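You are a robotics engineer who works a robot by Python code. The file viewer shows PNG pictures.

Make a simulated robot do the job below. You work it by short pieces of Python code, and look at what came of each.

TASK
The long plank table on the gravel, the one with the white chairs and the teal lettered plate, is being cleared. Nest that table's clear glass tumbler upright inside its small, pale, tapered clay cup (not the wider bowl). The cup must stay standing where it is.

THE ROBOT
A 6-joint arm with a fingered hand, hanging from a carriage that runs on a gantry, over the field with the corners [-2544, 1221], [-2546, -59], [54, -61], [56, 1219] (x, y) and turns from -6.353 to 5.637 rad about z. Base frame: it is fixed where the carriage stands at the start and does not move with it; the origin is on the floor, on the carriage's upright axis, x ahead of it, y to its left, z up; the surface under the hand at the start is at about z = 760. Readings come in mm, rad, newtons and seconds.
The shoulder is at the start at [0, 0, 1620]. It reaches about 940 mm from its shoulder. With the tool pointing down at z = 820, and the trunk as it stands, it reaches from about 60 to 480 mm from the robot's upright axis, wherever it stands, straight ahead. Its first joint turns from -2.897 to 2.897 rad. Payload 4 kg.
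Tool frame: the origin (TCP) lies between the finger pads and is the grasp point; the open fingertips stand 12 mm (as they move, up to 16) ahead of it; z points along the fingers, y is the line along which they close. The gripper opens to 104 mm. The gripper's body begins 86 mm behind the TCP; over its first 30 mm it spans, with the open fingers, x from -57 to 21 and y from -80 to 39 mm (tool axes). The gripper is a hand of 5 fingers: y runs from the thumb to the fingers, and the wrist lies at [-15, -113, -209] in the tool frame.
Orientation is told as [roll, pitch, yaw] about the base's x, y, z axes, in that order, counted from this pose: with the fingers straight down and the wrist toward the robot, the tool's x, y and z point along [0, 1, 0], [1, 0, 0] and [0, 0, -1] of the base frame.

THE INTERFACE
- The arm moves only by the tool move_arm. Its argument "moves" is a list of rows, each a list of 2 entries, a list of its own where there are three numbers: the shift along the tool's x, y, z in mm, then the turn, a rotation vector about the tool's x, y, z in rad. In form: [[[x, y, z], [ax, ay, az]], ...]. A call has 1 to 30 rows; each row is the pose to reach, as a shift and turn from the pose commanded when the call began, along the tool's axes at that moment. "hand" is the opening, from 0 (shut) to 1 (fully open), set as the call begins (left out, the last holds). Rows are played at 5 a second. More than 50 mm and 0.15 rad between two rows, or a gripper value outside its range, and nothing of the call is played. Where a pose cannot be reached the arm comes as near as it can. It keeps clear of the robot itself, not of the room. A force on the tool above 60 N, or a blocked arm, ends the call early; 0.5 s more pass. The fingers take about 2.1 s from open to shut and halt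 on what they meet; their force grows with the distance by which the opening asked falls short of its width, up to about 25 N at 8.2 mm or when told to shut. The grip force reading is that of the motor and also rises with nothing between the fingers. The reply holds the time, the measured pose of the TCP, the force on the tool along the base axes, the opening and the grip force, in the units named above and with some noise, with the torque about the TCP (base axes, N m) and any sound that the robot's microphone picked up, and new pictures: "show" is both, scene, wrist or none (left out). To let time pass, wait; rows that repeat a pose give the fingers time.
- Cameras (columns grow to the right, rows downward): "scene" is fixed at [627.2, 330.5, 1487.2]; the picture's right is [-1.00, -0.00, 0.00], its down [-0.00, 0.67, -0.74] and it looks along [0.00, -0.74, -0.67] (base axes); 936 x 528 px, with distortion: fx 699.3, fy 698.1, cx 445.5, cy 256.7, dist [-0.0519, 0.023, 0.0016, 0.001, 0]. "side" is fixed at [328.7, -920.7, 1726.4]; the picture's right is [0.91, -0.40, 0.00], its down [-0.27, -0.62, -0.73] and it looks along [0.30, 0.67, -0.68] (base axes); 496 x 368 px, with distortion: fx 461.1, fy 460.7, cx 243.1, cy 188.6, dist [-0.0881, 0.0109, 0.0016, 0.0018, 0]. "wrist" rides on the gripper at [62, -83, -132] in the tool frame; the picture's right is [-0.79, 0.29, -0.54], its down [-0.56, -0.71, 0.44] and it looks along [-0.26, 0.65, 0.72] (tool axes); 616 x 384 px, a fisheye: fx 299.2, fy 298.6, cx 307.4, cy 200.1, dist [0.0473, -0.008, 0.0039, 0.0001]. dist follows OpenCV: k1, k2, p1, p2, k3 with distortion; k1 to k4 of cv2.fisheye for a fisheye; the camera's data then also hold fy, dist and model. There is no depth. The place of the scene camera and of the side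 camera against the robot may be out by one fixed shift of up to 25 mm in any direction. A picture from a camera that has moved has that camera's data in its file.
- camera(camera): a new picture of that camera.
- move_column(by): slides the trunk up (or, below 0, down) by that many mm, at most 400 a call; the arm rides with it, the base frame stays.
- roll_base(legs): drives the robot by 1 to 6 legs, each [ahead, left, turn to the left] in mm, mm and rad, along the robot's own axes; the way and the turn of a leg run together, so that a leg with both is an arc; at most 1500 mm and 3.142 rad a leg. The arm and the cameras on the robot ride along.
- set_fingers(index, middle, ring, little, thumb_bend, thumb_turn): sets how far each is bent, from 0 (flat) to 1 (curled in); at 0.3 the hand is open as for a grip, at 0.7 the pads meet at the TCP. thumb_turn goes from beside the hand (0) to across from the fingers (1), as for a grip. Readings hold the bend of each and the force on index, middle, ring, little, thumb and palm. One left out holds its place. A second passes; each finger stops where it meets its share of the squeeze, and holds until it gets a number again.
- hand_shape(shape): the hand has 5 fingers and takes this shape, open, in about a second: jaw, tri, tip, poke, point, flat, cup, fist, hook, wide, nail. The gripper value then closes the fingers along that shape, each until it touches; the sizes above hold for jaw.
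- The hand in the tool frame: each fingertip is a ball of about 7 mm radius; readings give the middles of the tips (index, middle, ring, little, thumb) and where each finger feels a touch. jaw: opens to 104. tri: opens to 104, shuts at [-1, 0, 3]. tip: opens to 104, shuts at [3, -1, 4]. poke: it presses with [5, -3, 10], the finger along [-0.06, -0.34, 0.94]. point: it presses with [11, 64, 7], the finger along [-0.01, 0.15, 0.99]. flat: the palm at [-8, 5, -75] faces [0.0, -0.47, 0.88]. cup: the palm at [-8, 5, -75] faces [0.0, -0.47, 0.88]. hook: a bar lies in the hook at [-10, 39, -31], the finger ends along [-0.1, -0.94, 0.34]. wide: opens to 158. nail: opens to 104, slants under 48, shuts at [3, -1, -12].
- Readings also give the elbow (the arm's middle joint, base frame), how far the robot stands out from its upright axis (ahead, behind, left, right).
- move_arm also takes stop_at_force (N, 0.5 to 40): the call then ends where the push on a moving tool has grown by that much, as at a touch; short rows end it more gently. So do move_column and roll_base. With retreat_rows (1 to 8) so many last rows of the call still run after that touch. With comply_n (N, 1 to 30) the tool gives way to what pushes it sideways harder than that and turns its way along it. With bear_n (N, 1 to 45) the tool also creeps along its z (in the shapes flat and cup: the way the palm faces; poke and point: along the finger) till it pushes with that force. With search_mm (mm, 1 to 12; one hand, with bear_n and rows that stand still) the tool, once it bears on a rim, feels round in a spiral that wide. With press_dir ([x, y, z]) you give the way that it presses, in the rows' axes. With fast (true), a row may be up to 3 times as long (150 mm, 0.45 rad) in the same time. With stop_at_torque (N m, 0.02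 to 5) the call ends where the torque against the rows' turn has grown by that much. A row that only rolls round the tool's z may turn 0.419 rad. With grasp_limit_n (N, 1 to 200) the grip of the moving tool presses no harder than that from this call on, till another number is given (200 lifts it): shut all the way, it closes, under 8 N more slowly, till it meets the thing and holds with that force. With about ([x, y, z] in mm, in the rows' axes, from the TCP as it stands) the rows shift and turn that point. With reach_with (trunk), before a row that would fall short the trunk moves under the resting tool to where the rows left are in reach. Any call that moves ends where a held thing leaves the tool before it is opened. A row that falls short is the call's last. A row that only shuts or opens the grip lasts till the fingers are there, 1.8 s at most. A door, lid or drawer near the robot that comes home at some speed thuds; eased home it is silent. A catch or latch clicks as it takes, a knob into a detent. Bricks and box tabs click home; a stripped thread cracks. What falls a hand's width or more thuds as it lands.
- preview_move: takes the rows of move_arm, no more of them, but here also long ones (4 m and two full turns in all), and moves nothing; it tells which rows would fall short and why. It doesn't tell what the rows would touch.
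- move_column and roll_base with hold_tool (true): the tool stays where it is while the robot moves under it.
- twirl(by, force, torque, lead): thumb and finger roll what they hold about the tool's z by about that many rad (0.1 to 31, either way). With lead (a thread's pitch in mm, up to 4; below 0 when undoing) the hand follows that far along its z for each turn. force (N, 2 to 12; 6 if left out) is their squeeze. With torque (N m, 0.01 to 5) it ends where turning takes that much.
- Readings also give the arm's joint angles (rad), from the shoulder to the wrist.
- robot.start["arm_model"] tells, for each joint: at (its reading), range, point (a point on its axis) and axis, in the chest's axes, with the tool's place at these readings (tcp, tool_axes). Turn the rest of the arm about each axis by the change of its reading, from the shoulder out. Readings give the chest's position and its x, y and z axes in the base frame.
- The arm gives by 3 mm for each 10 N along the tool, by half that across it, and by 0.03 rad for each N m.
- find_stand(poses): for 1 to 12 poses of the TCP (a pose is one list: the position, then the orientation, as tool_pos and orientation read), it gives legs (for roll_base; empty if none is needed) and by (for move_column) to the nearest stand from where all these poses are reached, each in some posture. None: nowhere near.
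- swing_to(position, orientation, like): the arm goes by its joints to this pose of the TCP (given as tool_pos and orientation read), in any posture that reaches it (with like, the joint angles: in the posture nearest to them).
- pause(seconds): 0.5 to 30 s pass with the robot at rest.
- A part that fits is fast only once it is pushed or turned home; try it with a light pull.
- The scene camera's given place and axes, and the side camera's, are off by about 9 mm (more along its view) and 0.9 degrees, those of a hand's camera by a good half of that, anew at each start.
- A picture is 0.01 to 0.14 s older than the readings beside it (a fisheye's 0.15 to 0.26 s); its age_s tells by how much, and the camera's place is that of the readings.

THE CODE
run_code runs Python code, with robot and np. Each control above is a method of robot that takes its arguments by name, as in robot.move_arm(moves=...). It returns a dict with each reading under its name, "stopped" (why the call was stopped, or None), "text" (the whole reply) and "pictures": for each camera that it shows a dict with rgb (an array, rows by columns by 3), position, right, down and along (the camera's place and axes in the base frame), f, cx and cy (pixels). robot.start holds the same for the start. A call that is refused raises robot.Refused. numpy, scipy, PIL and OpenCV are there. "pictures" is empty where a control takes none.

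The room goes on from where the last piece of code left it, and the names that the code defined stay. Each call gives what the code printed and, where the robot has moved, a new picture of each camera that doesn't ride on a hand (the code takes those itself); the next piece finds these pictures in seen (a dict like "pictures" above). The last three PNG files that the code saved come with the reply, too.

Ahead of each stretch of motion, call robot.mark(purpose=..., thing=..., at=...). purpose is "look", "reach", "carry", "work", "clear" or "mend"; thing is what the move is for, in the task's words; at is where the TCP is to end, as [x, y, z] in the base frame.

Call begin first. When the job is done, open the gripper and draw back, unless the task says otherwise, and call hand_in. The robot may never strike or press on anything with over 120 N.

Request:
begin()

```text
The code runs in /workdir/runs/start0.
time_s: 0.0
tool_pos: [440.0, -290.0, 1039.2]
orientation: [-0.001, 0.001, -0.001]
contact_force: [0.4, 0.9, -0.6]
moment: [0.04, 0.01, -0.01]
grip_width: 103.4
finger_force: 0.0
shape: jaw
bend: [0.3, 0.3, 0.3, 0.3, 0.3, 0.98]
finger forces: [0.1, 0.1, 0.1, 0.0, 0.1, 0.0]
fingertips: [[10.7, 58.0, 3.1], [-9.9, 59.3, 3.3], [-30.6, 58.7, -0.4], [-54.7, 56.1, -18.0], [-0.6, -59.7, 1.9]]
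joint angles: [0.894, 0.304, 0.0, 1.312, -0.944, -0.953, 0.061]
elbow: [92.4, -114.0, 1272.6]
trunk travel left (down, up): [-571.0, 27.0]
robot x, y, heading: [-0.8, 1.9, 0.003]
stands out: [515.0, 100.0, 100.0, 352.0]
chest position: [0.6, 0.6, 1621.1]
chest axes: [[1.0, 0.0, 0.0], [0.0, 1.0, 0.0], [0.0, 0.0, 1.0]]
at 0 s; pictures: scene, side
```

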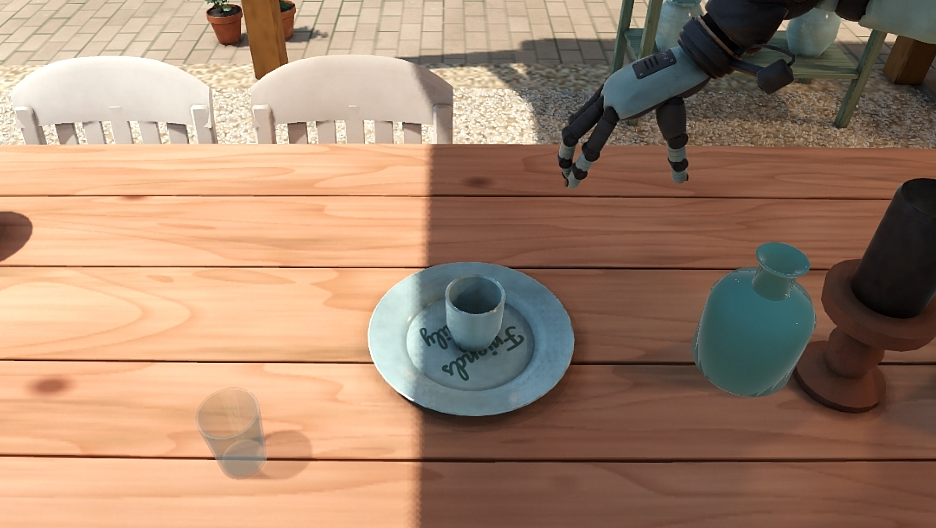

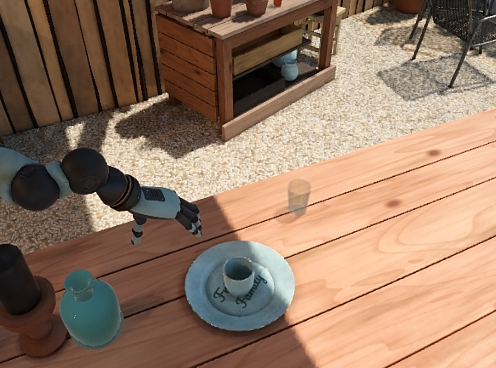

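```python
import pprint, os
from PIL import Image
s=robot.start
for k,v in s.items():
    if k!='pictures': print(k, v if k!='text' else '')
for k,p in s['pictures'].items():
    print(k,{a:b for a,b in p.items() if a!='rgb'}, p['rgb'].shape)
print(os.getcwd(), os.listdir('.'))
r=robot.camera(camera='wrist')
print(r.keys())
p=r['pictures']['wrist']; print({a:b for a,b in p.items() if a!='rgb'})
Image.fromarray(p['rgb']).resize((1232,768),Image.LANCZOS).save('w0.png')
sc=s['pictures']['scene']['rgb']
Image.fromarray(sc[240:500,160:600]).resize((1760,1040),Image.LANCZOS).save('sc.png')
sd=s['pictures']['side']['rgb']
Image.fromarray(sd[160:350,160:350]).resize((1140,1140),Image.LANCZOS).save('sd.png')
```

```text
stopped None
text 
time_s 0.0
tool_pos [440.0, -290.0, 1039.2]
orientation [-0.001, 0.001, -0.001]
contact_force [0.4, 0.9, -0.6]
moment [0.04, 0.01, -0.01]
grip_width 103.4
finger_force 0.0
shape jaw
bend [0.3, 0.3, 0.3, 0.3, 0.3, 0.98]
finger forces [0.1, 0.1, 0.1, 0.0, 0.1, 0.0]
fingertips [[10.7, 58.0, 3.1], [-9.9, 59.3, 3.3], [-30.6, 58.7, -0.4], [-54.7, 56.1, -18.0], [-0.6, -59.7, 1.9]]
joint angles [0.894, 0.304, 0.0, 1.312, -0.944, -0.953, 0.061]
elbow [92.4, -114.0, 1272.6]
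trunk travel left (down, up) [-571.0, 27.0]
robot x, y, heading [-0.8, 1.9, 0.003]
stands out [515.0, 100.0, 100.0, 352.0]
chest position [0.6, 0.6, 1621.1]
chest axes [[1.0, 0.0, 0.0], [0.0, 1.0, 0.0], [0.0, 0.0, 1.0]]
arm_model {'at': [0.89396, 0.30334, 0.0, 1.31319, -0.94352, -0.95278, 0.06144], 'range': [[-2.86234, 2.86234], [-1.15192, 2.16421], [0.0, 0.0], [0.03491, 2.56563], [-1.46608, 1.46608], [-2.00713, 2.00713], [-3.00197, 3.00197]], 'point': [[0.0, 0.0, 102.8], [0.0, 0.0, 0.0], [21.1, -26.3, -107.6], [92.8, -115.4, -347.5], [247.7, -308.3, -373.8], [325.7, -304.4, -371.7], [367.9, -304.4, -427.6]], 'axis': [[0.0, 0.0, -1.0], [-0.7795, -0.6264, 0.0], [0.0, 0.0, 0.0], [-0.7795, -0.6264, 0.0], [0.0286, -0.0356, -0.999], [0.049, -0.9981, 0.037], [0.6018, 0.0, -0.7987]], 'slides': [False, False, False, False, False, False, False], 'tcp': [439.2, -289.4, -580.9], 'tool_axes': [[0.0, 1.0, 0.0], [1.0, 0.0, -0.0001], [-0.0001, 0.0, -1.0]]}
scene {'position': array([ 627.2,  330.5, 1487.2]), 'right': array([-1.    , -0.0042,  0.    ]), 'down': array([-0.0028,  0.668 , -0.7442]), 'along': array([ 0.0032, -0.7442, -0.668 ]), 'f': 699.3, 'cx': 445.5, 'cy': 256.7, 'fy': 698.1, 'dist': array([-0.0519,  0.023 ,  0.0016,  0.001 ,  0.    ]), 'model': 'radial', 'age_s': 0.1} (528, 936, 3)
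wrist {'position': array([ 356.7, -226.8, 1171.5]), 'right': array([ 0.2869, -0.7895,  0.5425]), 'down': array([-0.7072, -0.5567, -0.436 ]), 'along': array([ 0.6463, -0.2585, -0.718 ]), 'f': 299.2, 'cx': 307.4, 'cy': 200.1, 'fy': 298.6, 'dist': array([ 0.0473, -0.008 ,  0.0039,  0.0001]), 'model': 'fisheye', 'age_s': 0.203} (384, 616, 3)
side {'position': array([ 328.7, -920.7, 1726.4]), 'right': array([ 0.9144, -0.4048,  0.    ]), 'down': array([-0.2747, -0.6205, -0.7345]), 'along': array([ 0.2973,  0.6716, -0.6786]), 'f': 461.1, 'cx': 243.1, 'cy': 188.6, 'fy': 460.7, 'dist': array([-0.0881,  0.0109,  0.0016,  0.0018,  0.    ]), 'model': 'radial', 'age_s': 0.074} (368, 496, 3)
/workdir/runs/start0 ['now.json', '.link', '.new', '.mark', '.shown', 'printed.txt', 'pics']
dict_keys(['stopped', 'text', 'taken', 'pictures'])
{'position': array([ 356.7, -226.8, 1171.5]), 'right': array([ 0.2869, -0.7895,  0.5425]), 'down': array([-0.7072, -0.5567, -0.436 ]), 'along': array([ 0.6463, -0.2585, -0.718 ]), 'f': 299.2, 'cx': 307.4, 'cy': 200.1, 'fy': 298.6, 'dist': array([ 0.0473, -0.008 ,  0.0039,  0.0001]), 'model': 'fisheye', 'age_s': 0.203}
at 0 s; pictures: w0.png, sc.png, sd.png
```

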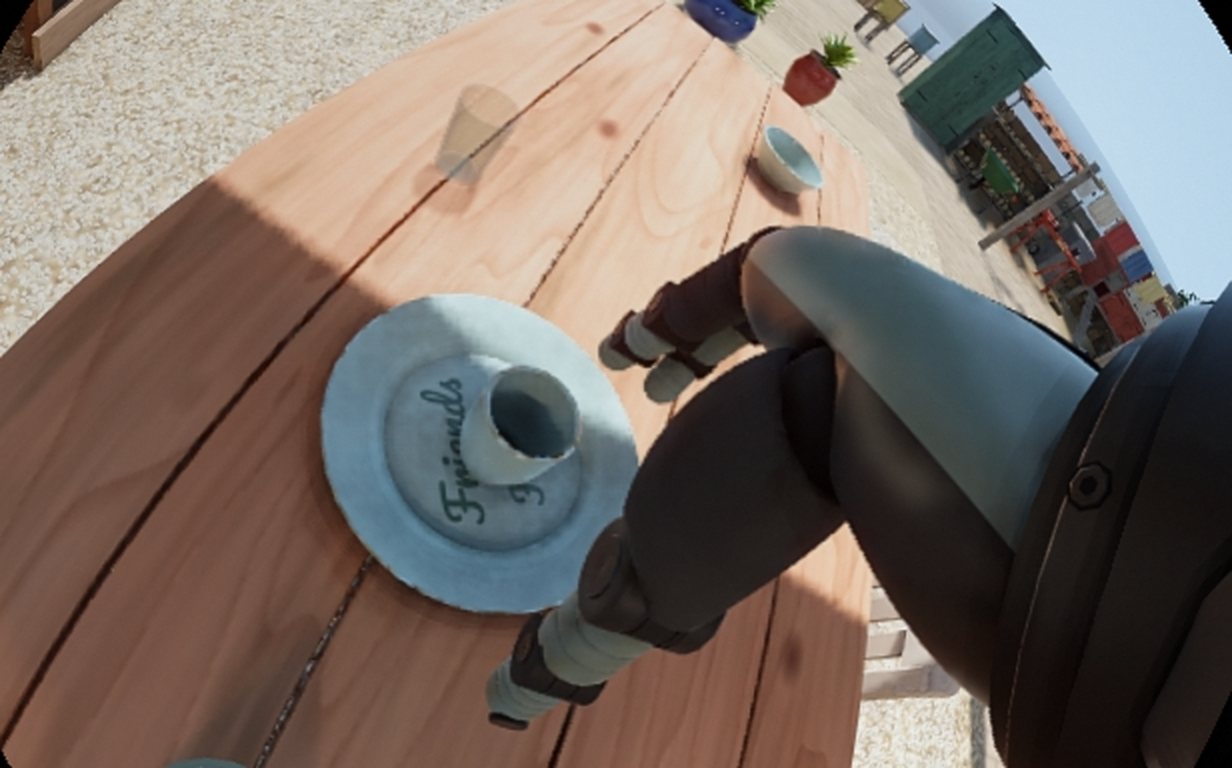

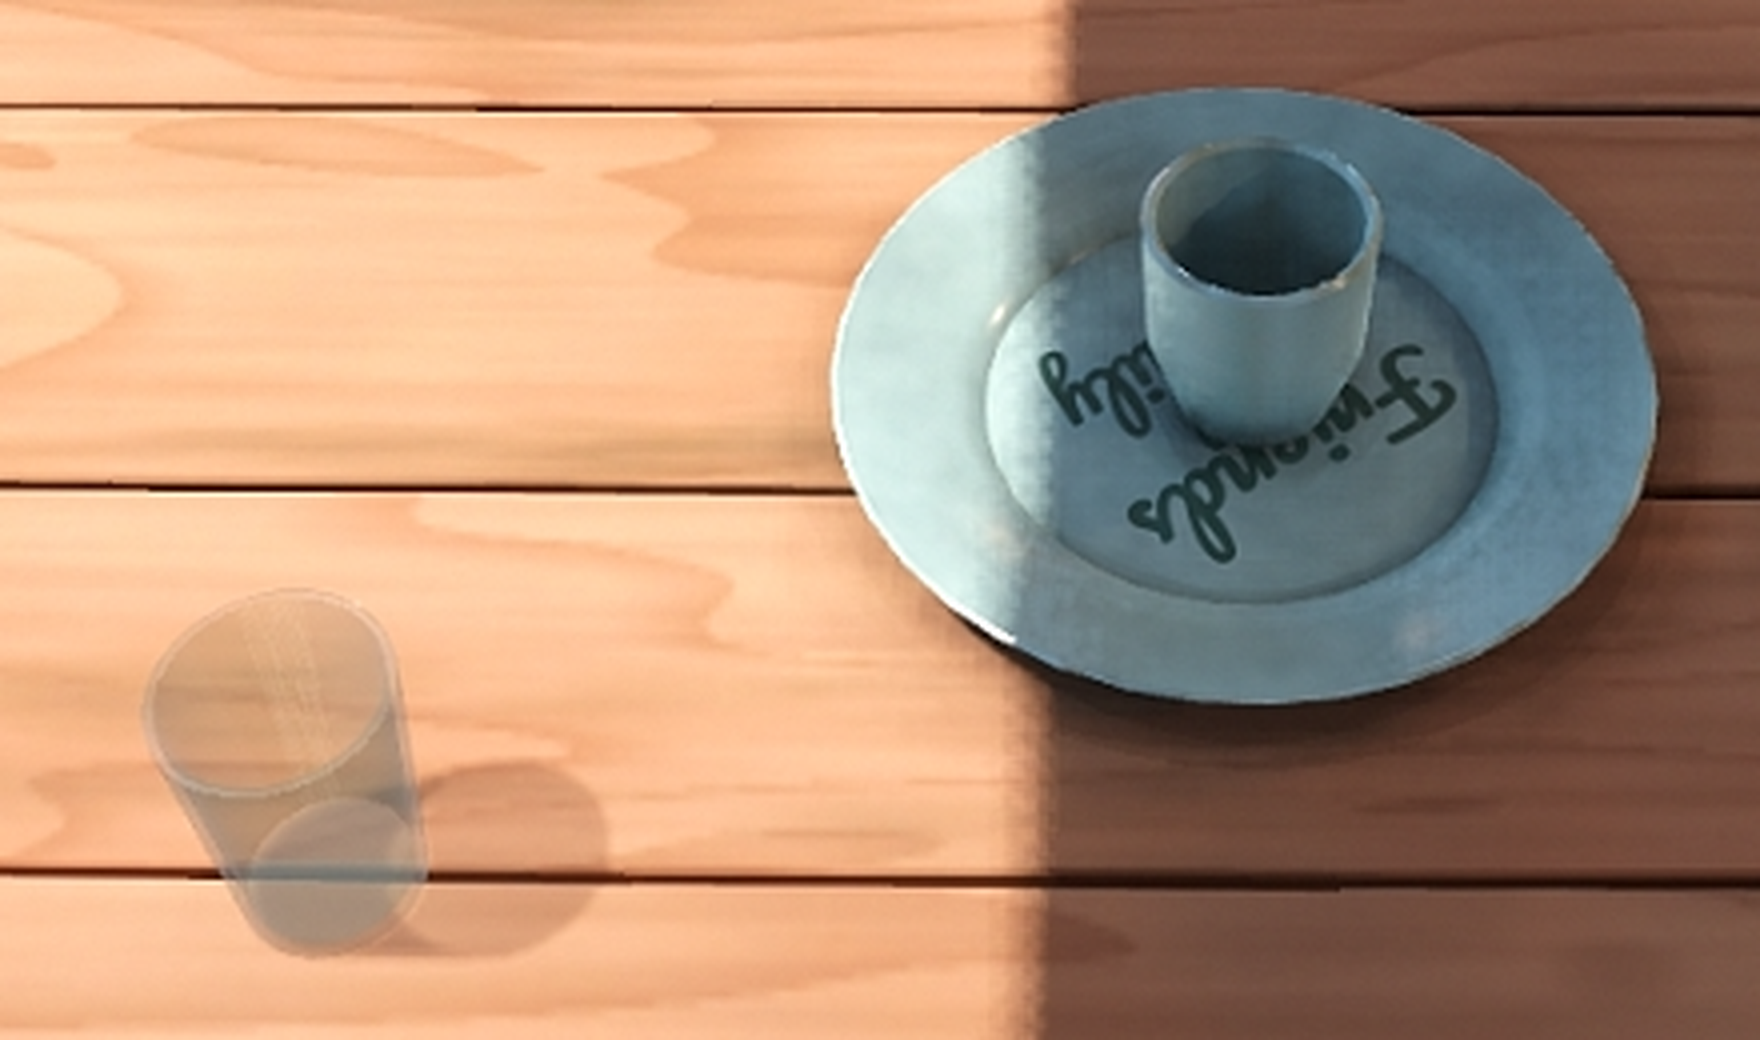

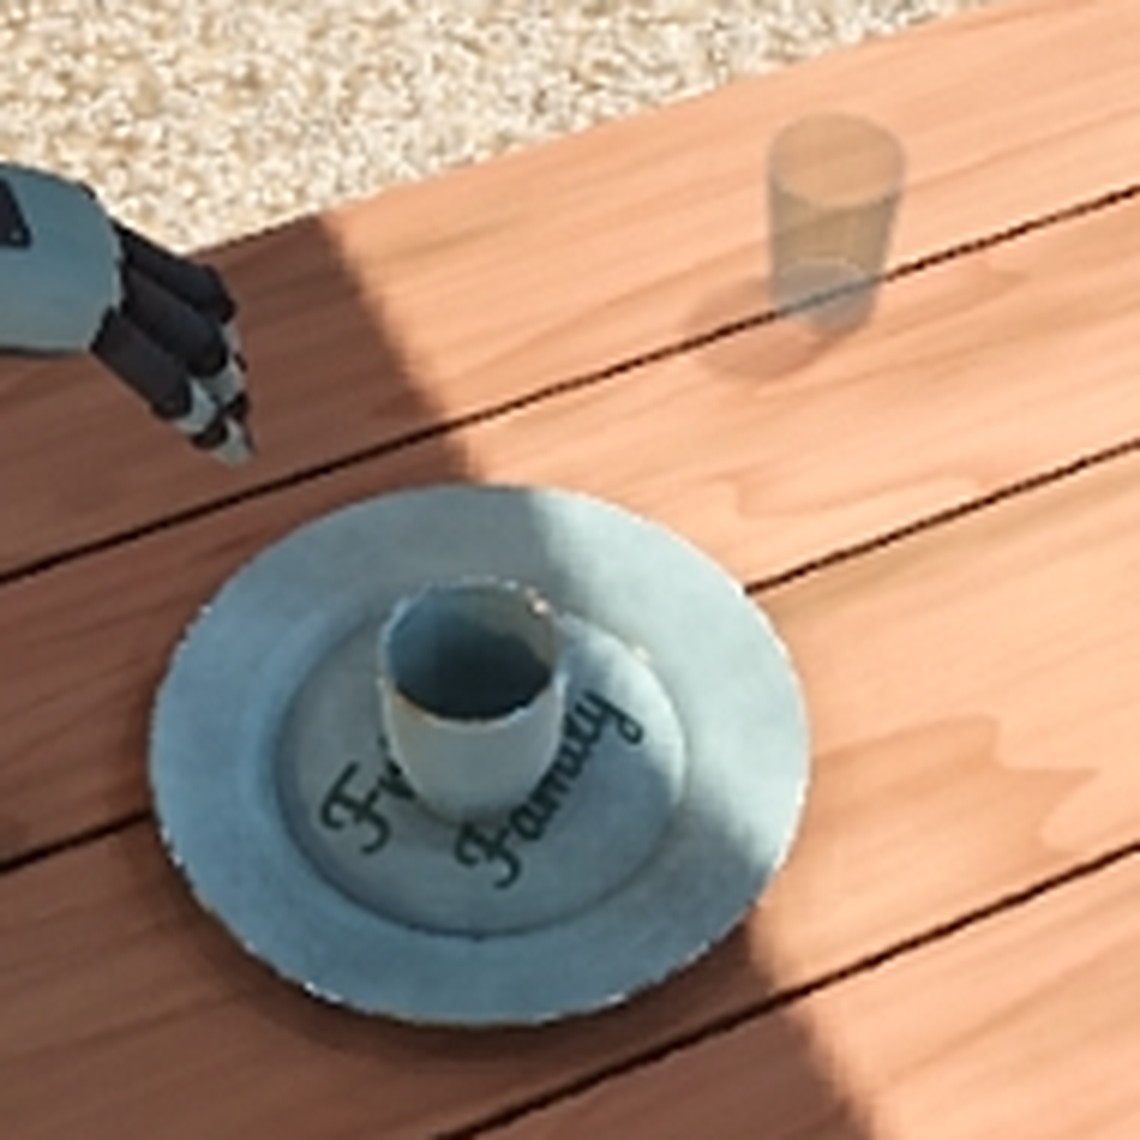

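```python
import cv2
from scipy.spatial.transform import Rotation as Rot
from scipy.optimize import least_squares
def grab(cam,n=8):
    ps=[robot.camera(camera=cam)['pictures'][cam] for i in range(n)]
    p=dict(ps[-1]); p['rgb']=np.mean([q['rgb'].astype(float) for q in ps],0)
    for k in ('position','right','down','along'): p[k]=np.mean([q[k] for q in ps],0)
    return p
def KR(p):
    K=np.array([[p['f'],0,p['cx']],[0,p['fy'],p['cy']],[0,0,1.]])
    R=np.array([p['right'],p['down'],p['along']],float)
    U,_,Vt=np.linalg.svd(R); R=U@Vt
    return K,R
def proj(p,X):
    K,R=KR(p); X=np.atleast_2d(X).astype(float)
    c=(X-p['position'])@R.T
    if p['model']=='fisheye':
        r=np.hypot(c[:,0],c[:,1]); th=np.arctan2(r,c[:,2]); k=p['dist']
        td=th*(1+k[0]*th**2+k[1]*th**4+k[2]*th**6+k[3]*th**8)
        return np.c_[K[0,0]*td*c[:,0]/r+K[0,2],K[1,1]*td*c[:,1]/r+K[1,2]]
    u,_=cv2.projectPoints(c.reshape(-1,1,3),np.zeros(3),np.zeros(3),K,np.array(p['dist'],float))
    return u.reshape(-1,2)
def ray(p,uv):
    K,R=KR(p); uv=np.atleast_2d(uv).astype(float)
    if p['model']=='fisheye':
        x=(uv[:,0]-K[0,2])/K[0,0]; y=(uv[:,1]-K[1,2])/K[1,1]; td=np.hypot(x,y); th=td.copy(); k=p['dist']
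        for i in range(30): th=td/(1+k[0]*th**2+k[1]*th**4+k[2]*th**6+k[3]*th**8)
        c=np.c_[np.sin(th)*x/td,np.sin(th)*y/td,np.cos(th)]
    else:
        n=cv2.undistortPoints(uv.reshape(-1,1,2),K,np.array(p['dist'],float)).reshape(-1,2)
        c=np.c_[n,np.ones(len(n))]; c/=np.linalg.norm(c,axis=1)[:,None]
    return c@R
def onz(p,uv,z):
    d=ray(p,uv); t=(z-p['position'][2])/d[:,2]; return p['position']+d*t[:,None]
def tri(*obs):
    A=np.zeros((3,3)); b=np.zeros(3); L=[]
    for p,uv in obs:
        d=ray(p,uv)[0]; M=np.eye(3)-np.outer(d,d); A+=M; b+=M@p['position']; L.append((M,p['position']))
    X=np.linalg.solve(A,b); return X,[round(float(np.linalg.norm(M@(X-o))),1) for M,o in L]
def crop(p,x0,y0,x1,y1,k,name=None,pts=None,gain=None):
    a=p['rgb'][y0:y1,x0:x1].astype(np.float32)
    if gain: a=(a-a.mean((0,1)))*gain+128
    a=np.clip(cv2.resize(a,None,fx=k,fy=k,interpolation=cv2.INTER_CUBIC),0,255).astype(np.uint8).copy()
    if pts is not None:
        for u in pts:
            cv2.circle(a,(int(round((u[0]-x0+.5)*k-.5)),int(round((u[1]-y0+.5)*k-.5))),1,(255,0,0),-1)
    if name: Image.fromarray(a).save(name)
    return a
SC=grab('scene'); SD=grab('side'); W0=grab('wrist')
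def un(x,y,x0,y0,k): return [(x+.5)/k-.5+x0,(y+.5)/k-.5+y0]
print('cup rim',tri((SC,un(1262,218,160,240,4)),(SD,un(472,652,160,160,6))))
print('cup rim',tri((SC,un(1262,218,160,240,4)),(SD,un(472,652,160,160,6)),(W0,un(535,413,0,0,2))))
print('glass rim',tri((SC,un(270,692,160,240,4)),(SD,un(836,160,160,160,6))))
print('glass rim',tri((SC,un(270,692,160,240,4)),(SD,un(836,160,160,160,6)),(W0,un(489,105,0,0,2))))
print('glass base',tri((SC,un(336,885,160,240,4)),(SD,un(824,298,160,160,6))))
print(onz(SC,un(336,885,160,240,4),760),onz(SD,un(824,298,160,160,6),760))
crop(SC,180,375,290,490,10,'a.png',gain=2)
crop(SC,425,260,525,365,10,'b.png',gain=1.5)
crop(W0,200,30,280,110,12,'c.png',gain=2)
```

```text
cup rim (array([ 590.51867154, -304.34971812,  852.44906333]), [1.5, 1.5])
cup rim (array([ 591.78902791, -298.6439128 ,  852.33684222]), [4.5, 4.9, 6.8])
glass rim (array([ 861.17718577, -114.06036439,  857.91415322]), [4.7, 4.7])
glass rim (array([ 860.76440166, -112.16856229,  856.30139236]), [6.4, 3.5, 3.5])
glass base (array([ 862.61257435, -113.30854944,  764.16203167]), [3.6, 3.6])
[[ 867.7660563  -117.23623284  760.        ]] [[ 860.81902974 -110.49558054  760.        ]]
at 0 s; pictures: a.png, b.png, c.png
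```

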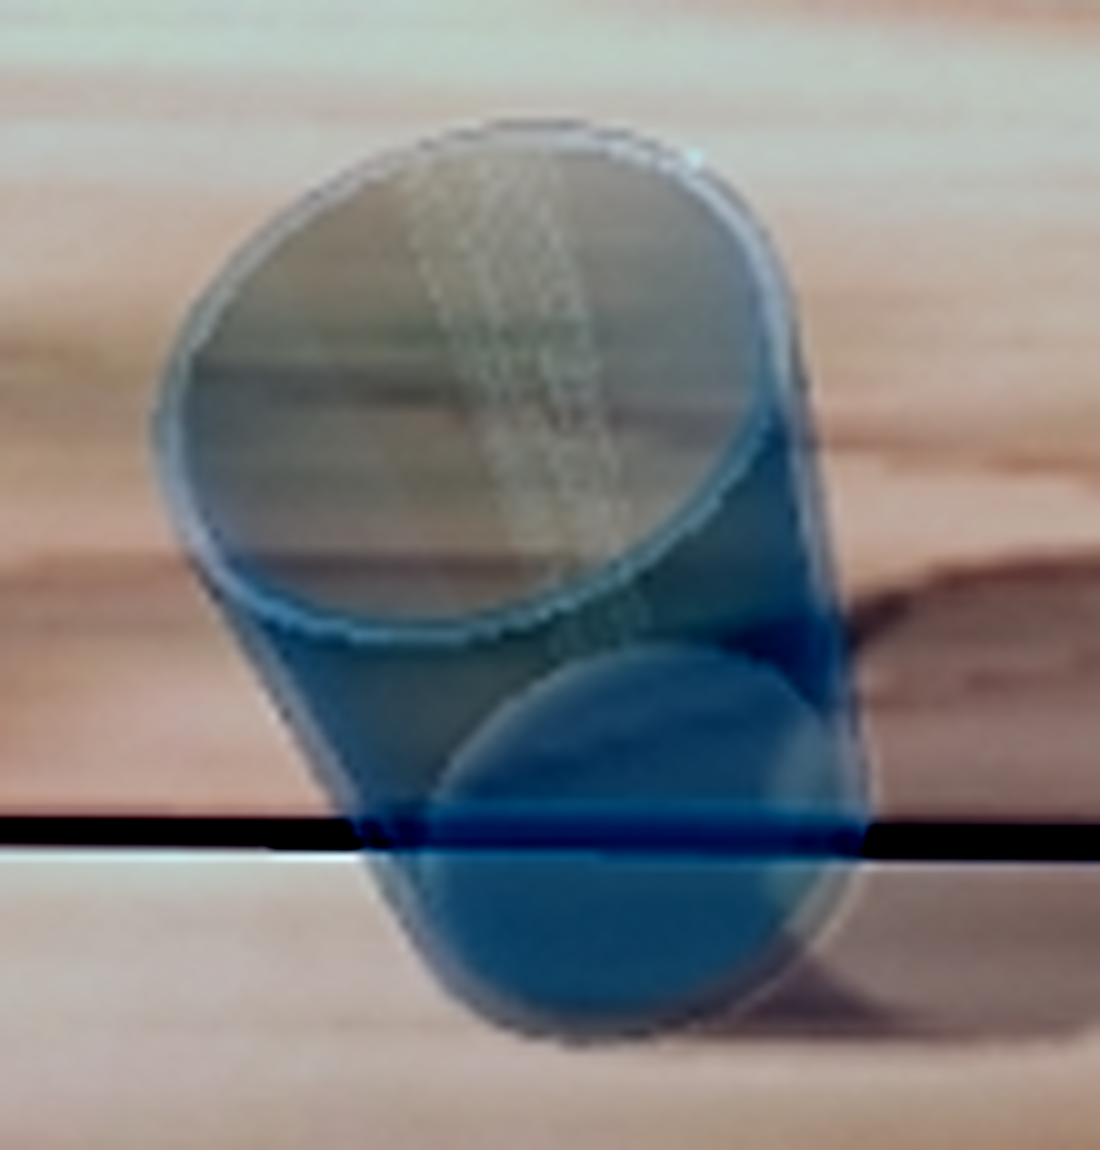

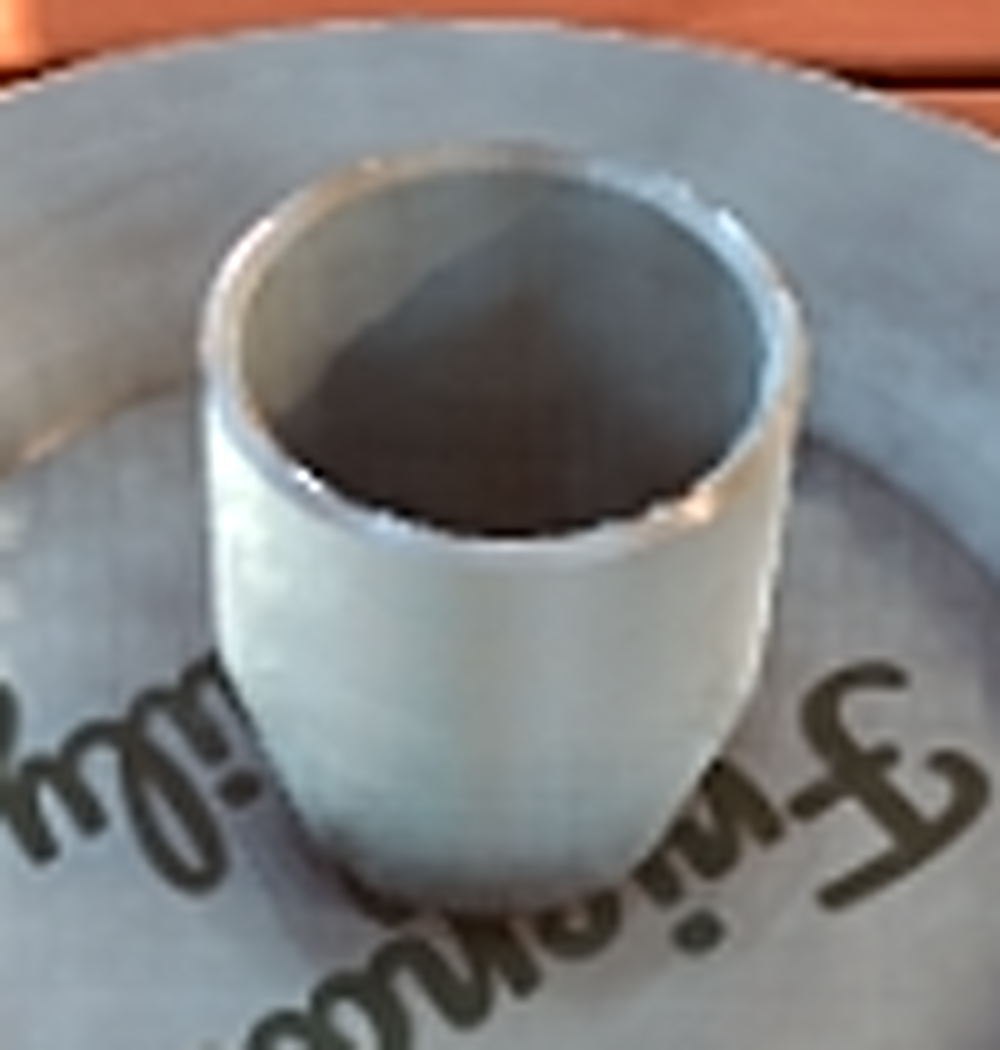

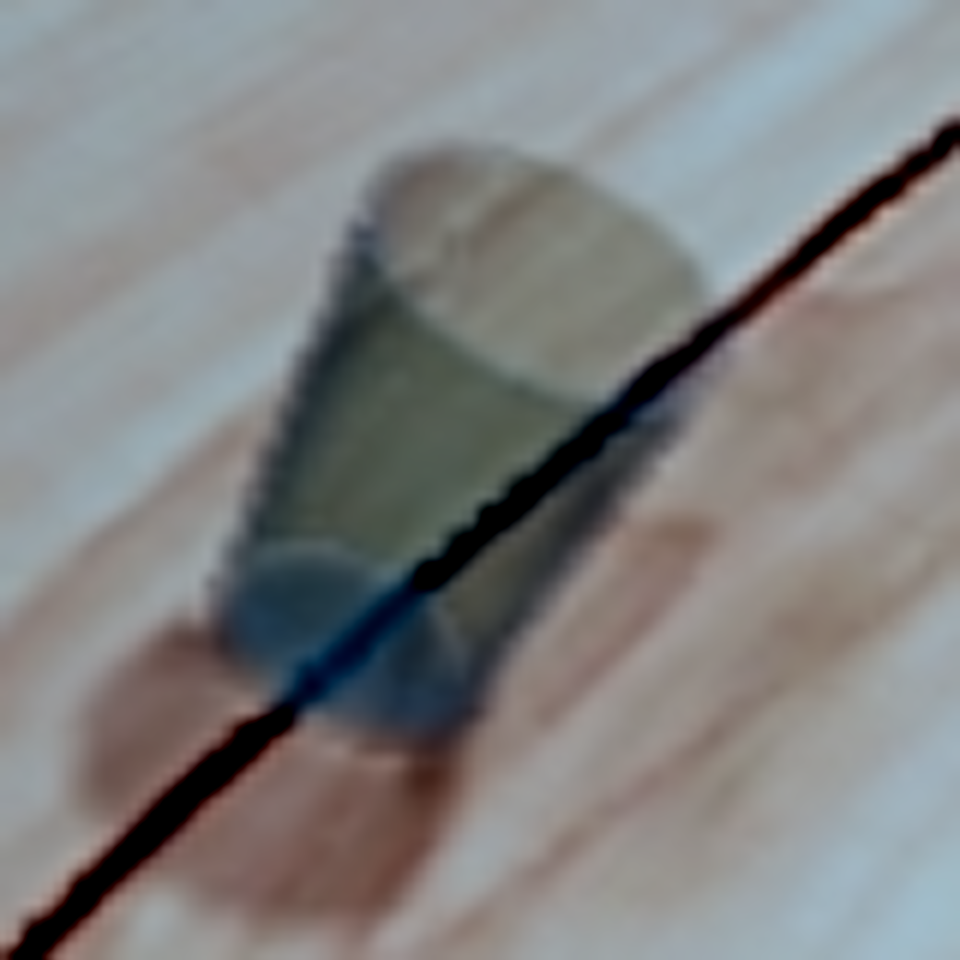

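```python
def U(pts,x0,y0,k): return np.array([un(x,y,x0,y0,k) for x,y in pts])
def circ(P):
    A=np.c_[2*P[:,:2],np.ones(len(P))]; b=(P[:,:2]**2).sum(1); s=np.linalg.lstsq(A,b,rcond=None)[0]
    r=np.sqrt(s[2]+s[0]**2+s[1]**2); return s[:2].round(1),round(2*r,1),np.round(np.hypot(*(P[:,:2]-s[:2]).T)-r,1)
g_out=U([(535,120),(400,152),(270,232),(185,335),(152,440),(185,545),(280,620),(400,645),(530,622),(660,555),(760,455),(797,330),(765,225),(680,148)],180,375,10)
g_base=U([(450,1000),(520,1038),(600,1048),(700,1028),(790,975),(850,900),(872,820)],180,375,10)
c_out=U([(500,143),(360,165),(250,235),(202,345),(240,460),(350,535),(510,567),(670,540),(775,455),(808,350),(770,255),(660,175)],425,260,10)
c_in=U([(500,170),(370,190),(275,255),(240,345),(275,440),(370,508),(510,537),(650,512),(735,445),(768,355),(735,265),(640,195)],425,260,10)
for z in (850,856,860): print('glass rim',z,circ(onz(SC,g_out,z)))
for z in (760,765): print('glass base',z,circ(onz(SC,g_base,z)))
print('cup out',circ(onz(SC,c_out,852))); print('cup in',circ(onz(SC,c_in,852)))
R0=np.array([[0,1,0],[1,0,0],[0,0,-1.]]).T
def Rtool(o): return Rot.from_euler('xyz',o).as_matrix()@R0
def tips(r): return np.array(r['tool_pos'])+np.array(r['fingertips'])@Rtool(r['orientation']).T
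T=tips(robot.start); print(T)
crop(SC,540,90,720,210,7,'a.png',pts=proj(SC,T))
crop(SD,110,180,230,260,10,'b.png',pts=proj(SD,T))
crop(W0,220,130,420,384,4,'c.png',pts=proj(W0,T))
for pitch in (0,-0.15,-0.3,-0.5):
  for yaw in (0,-0.2,-0.4):
    r=robot.find_stand(poses=[[861,-113,845,0,pitch,yaw],[861,-113,990,0,pitch,yaw],[591,-302,990,0,pitch,yaw],[591,-302,865,0,pitch,yaw]])
    print(pitch,yaw,r['text'])
```

```text
glass rim 850 (array([ 869.1, -122.5]), np.float64(69.1), array([ 0.4, -0.3, -0.7, -0.2,  0.6,  0.3,  0.1,  0.1, -0.4, -0.5,  0.3,
        0.1, -0.1,  0.3]))
glass rim 856 (array([ 866.8, -118.2]), np.float64(68.5), array([ 0.4, -0.3, -0.7, -0.2,  0.6,  0.3,  0.1,  0.1, -0.4, -0.5,  0.3,
        0.1, -0.1,  0.3]))
glass rim 860 (array([ 865.3, -115.4]), np.float64(68.1), array([ 0.4, -0.3, -0.7, -0.2,  0.5,  0.3,  0.1,  0.1, -0.4, -0.5,  0.3,
        0.1, -0.1,  0.3]))
glass base 760 (array([ 868.6, -120.2]), np.float64(55.1), array([ 0.2, -0.1, -0.2, -0. ,  0.2,  0.1, -0.2]))
glass base 765 (array([ 866.9, -117.1]), np.float64(54.7), array([ 0.2, -0.1, -0.2, -0. ,  0.2,  0.1, -0.2]))
cup out (array([ 592.1, -304.8]), np.float64(77.6), array([-0.3, -0.1, -0.1,  0. ,  0.6, -0.2, -0.4,  0.2, -0.2,  0.1,  0.3,
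        0.1]))
cup in (array([ 592.1, -305. ]), np.float64(67.4), array([-0.6, -0. ,  0.2,  0.2,  0.2, -0.2, -0.3,  0.2, -0.2,  0.1,  0.3,
        0.2]))
[[ 498.0075282  -279.36110755 1036.03130312]
 [ 499.28674731 -299.96258677 1035.8506033 ]
 [ 498.66977232 -320.65826979 1039.57189959]
 [ 496.06331662 -344.73806333 1057.19858197]
 [ 380.2975584  -290.54219754 1037.36030189]]
0 0 legs: None
by: None
0 -0.2 legs: None
by: None
0 -0.4 legs: None
by: None
-0.15 0 legs: None
by: None
-0.15 -0.2 legs: None
by: None
-0.15 -0.4 legs: None
by: None
-0.3 0 legs: None
by: None
-0.3 -0.2 legs: None
by: None
-0.3 -0.4 legs: [[54.5, 0.3, 0.0]]
by: -500.0
-0.5 0 legs: None
by: None
-0.5 -0.2 legs: [[54.5, 0.3, 0.0]]
by: -400.0
-0.5 -0.4 legs: [[54.5, 0.3, 0.0]]
by: -500.0
at 0 s; pictures: scene, side, a.png, b.png, c.png
```

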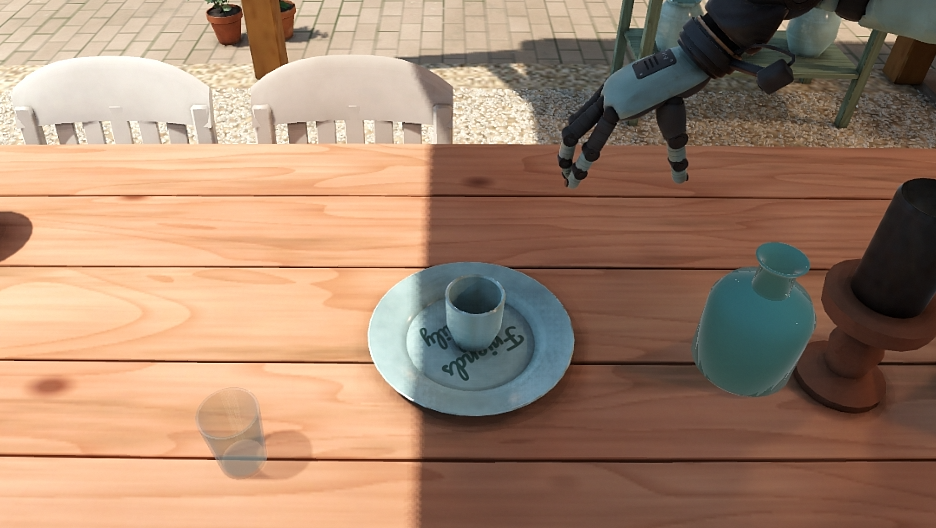

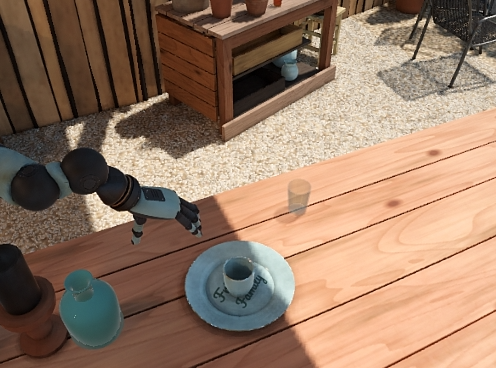

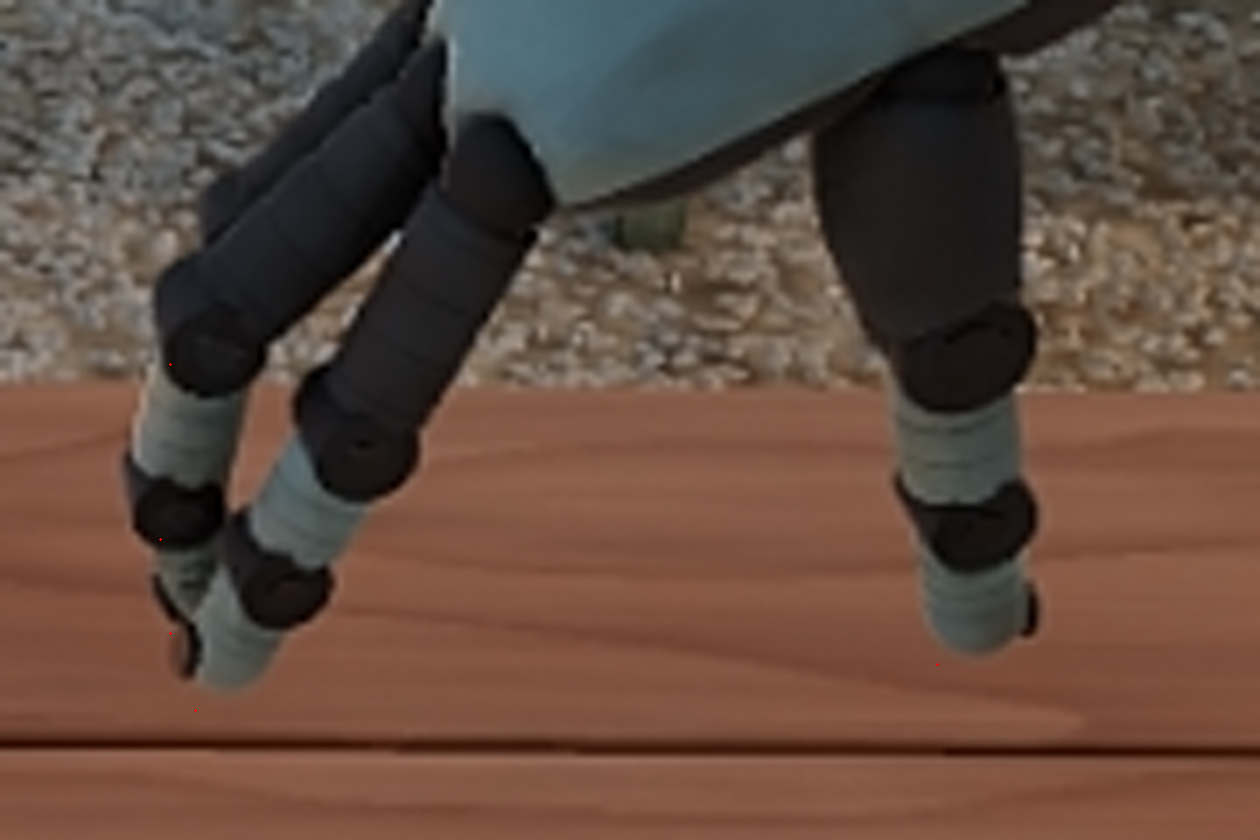

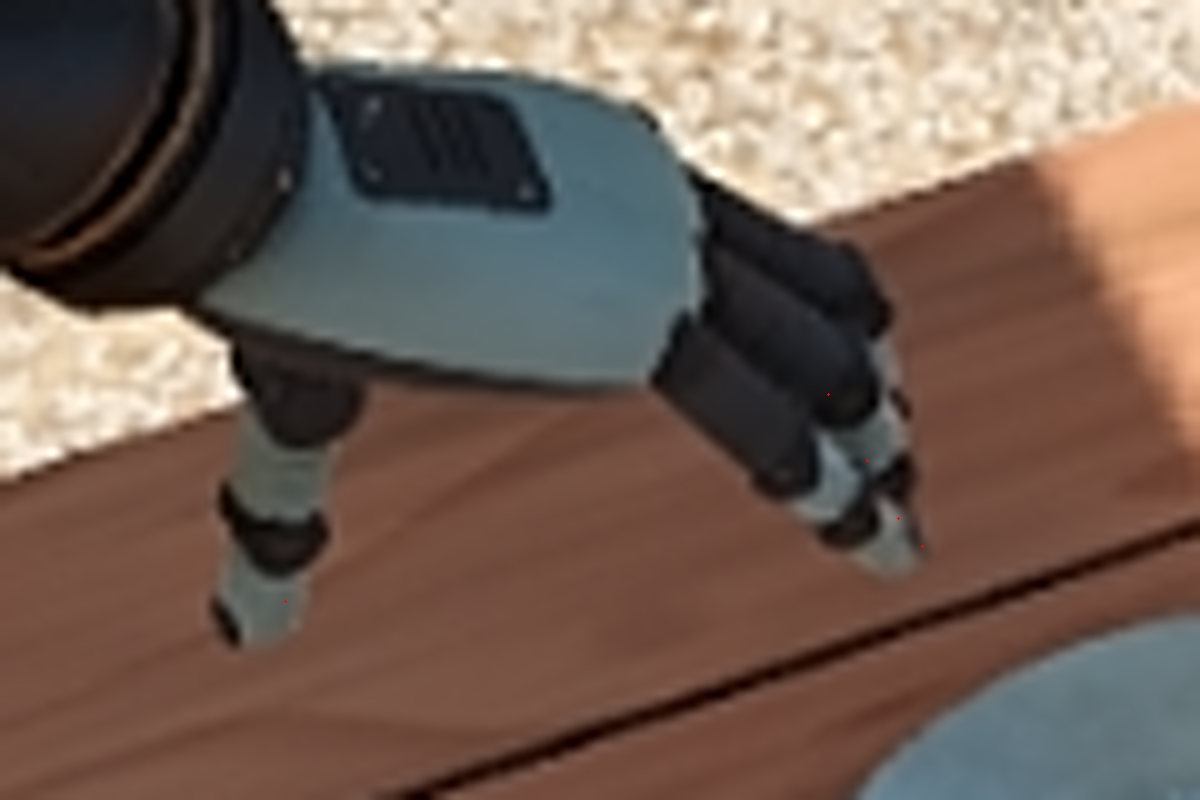

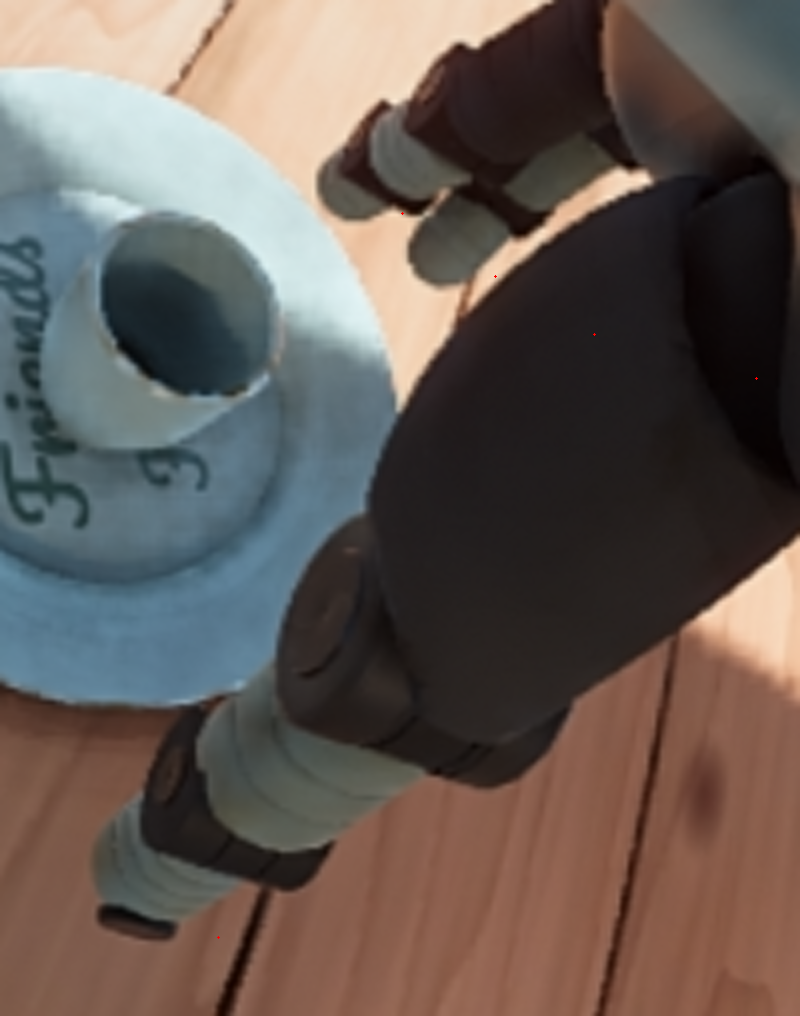

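```python
crop(SC,676,160,936,430,4,'a.png')
crop(SD,0,130,200,368,5,'b.png')
crop(W0,150,130,340,320,6,'c.png')
```

```text
at 0 s; pictures: a.png, b.png, c.png
```

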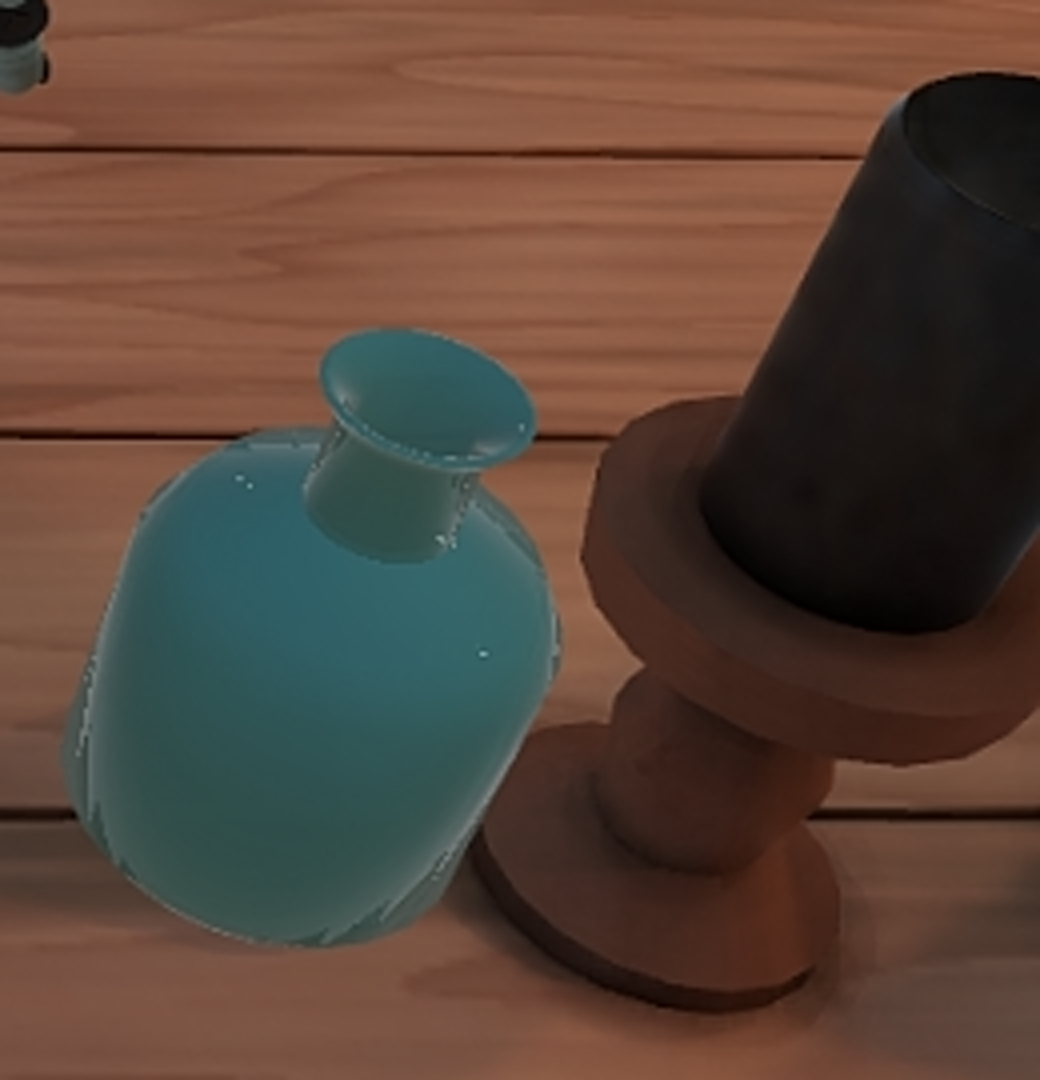

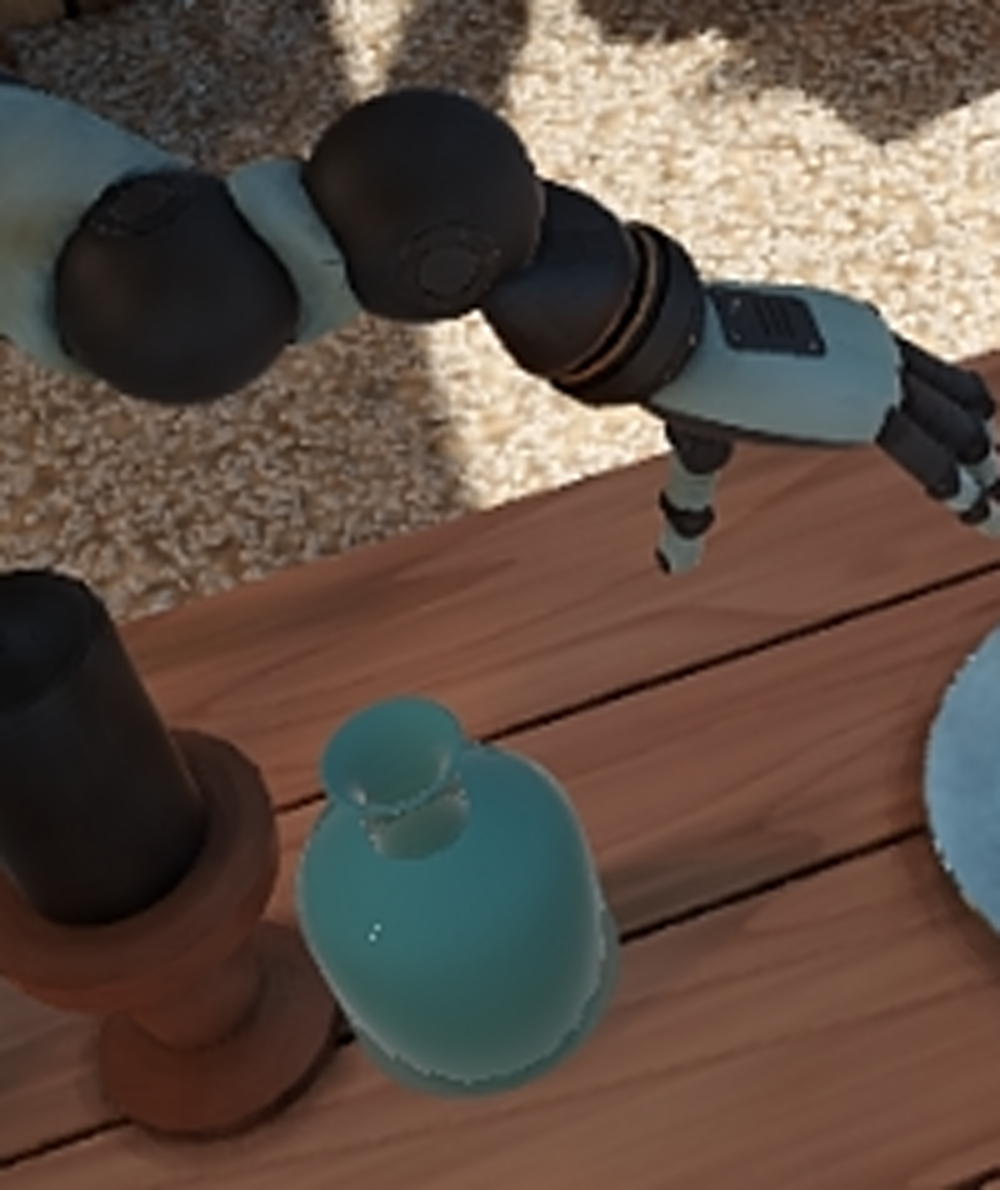

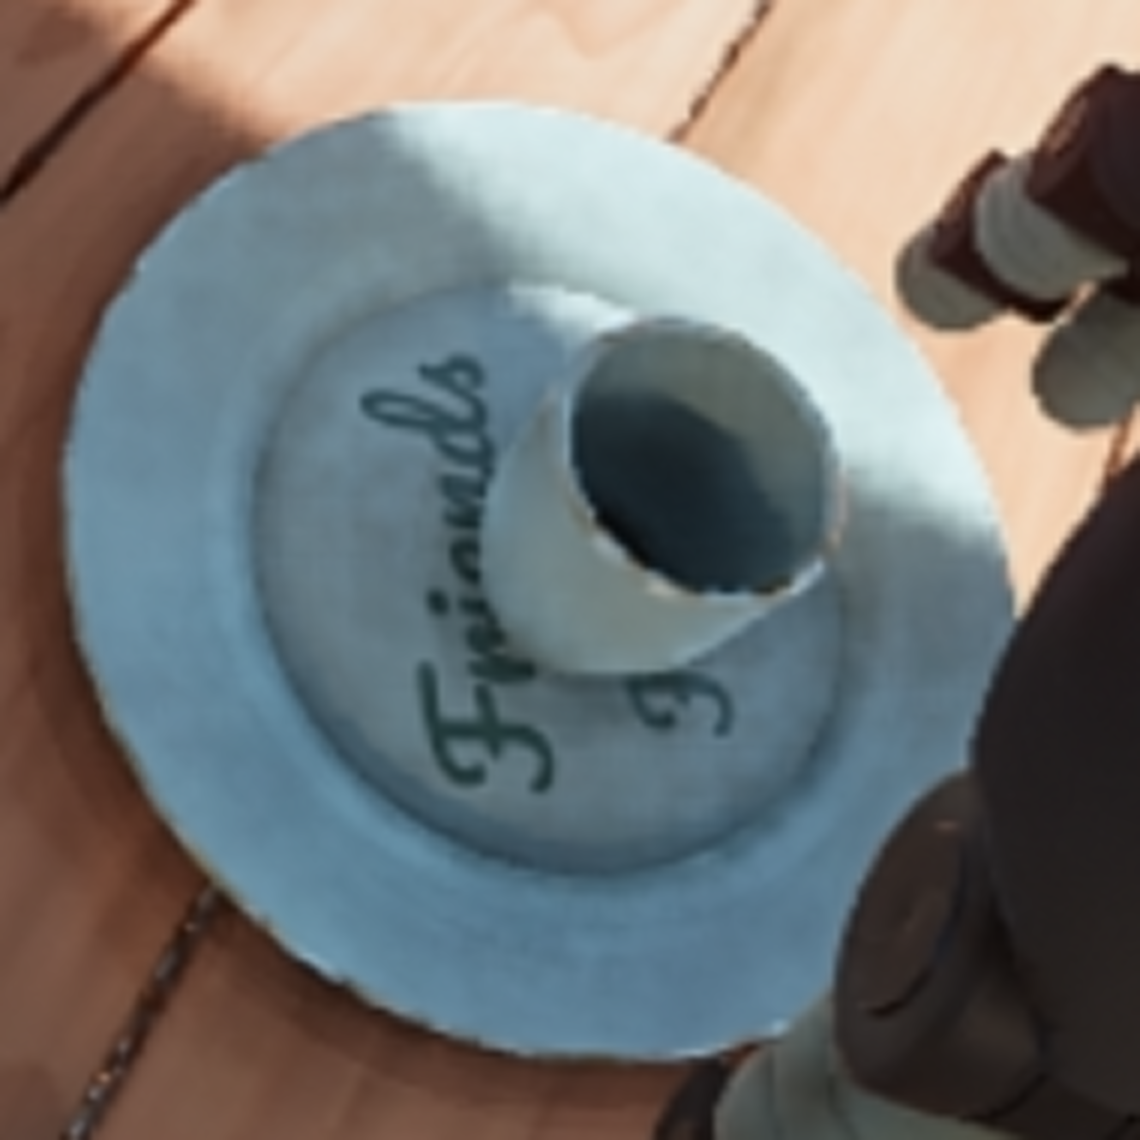

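```python
crop(SC,360,250,590,425,6,'a.png')
crop(SD,175,230,305,340,10,'b.png')
crop(SD,270,165,330,230,15,'c.png',gain=2)
```

```text
at 0 s; pictures: a.png, b.png, c.png
```

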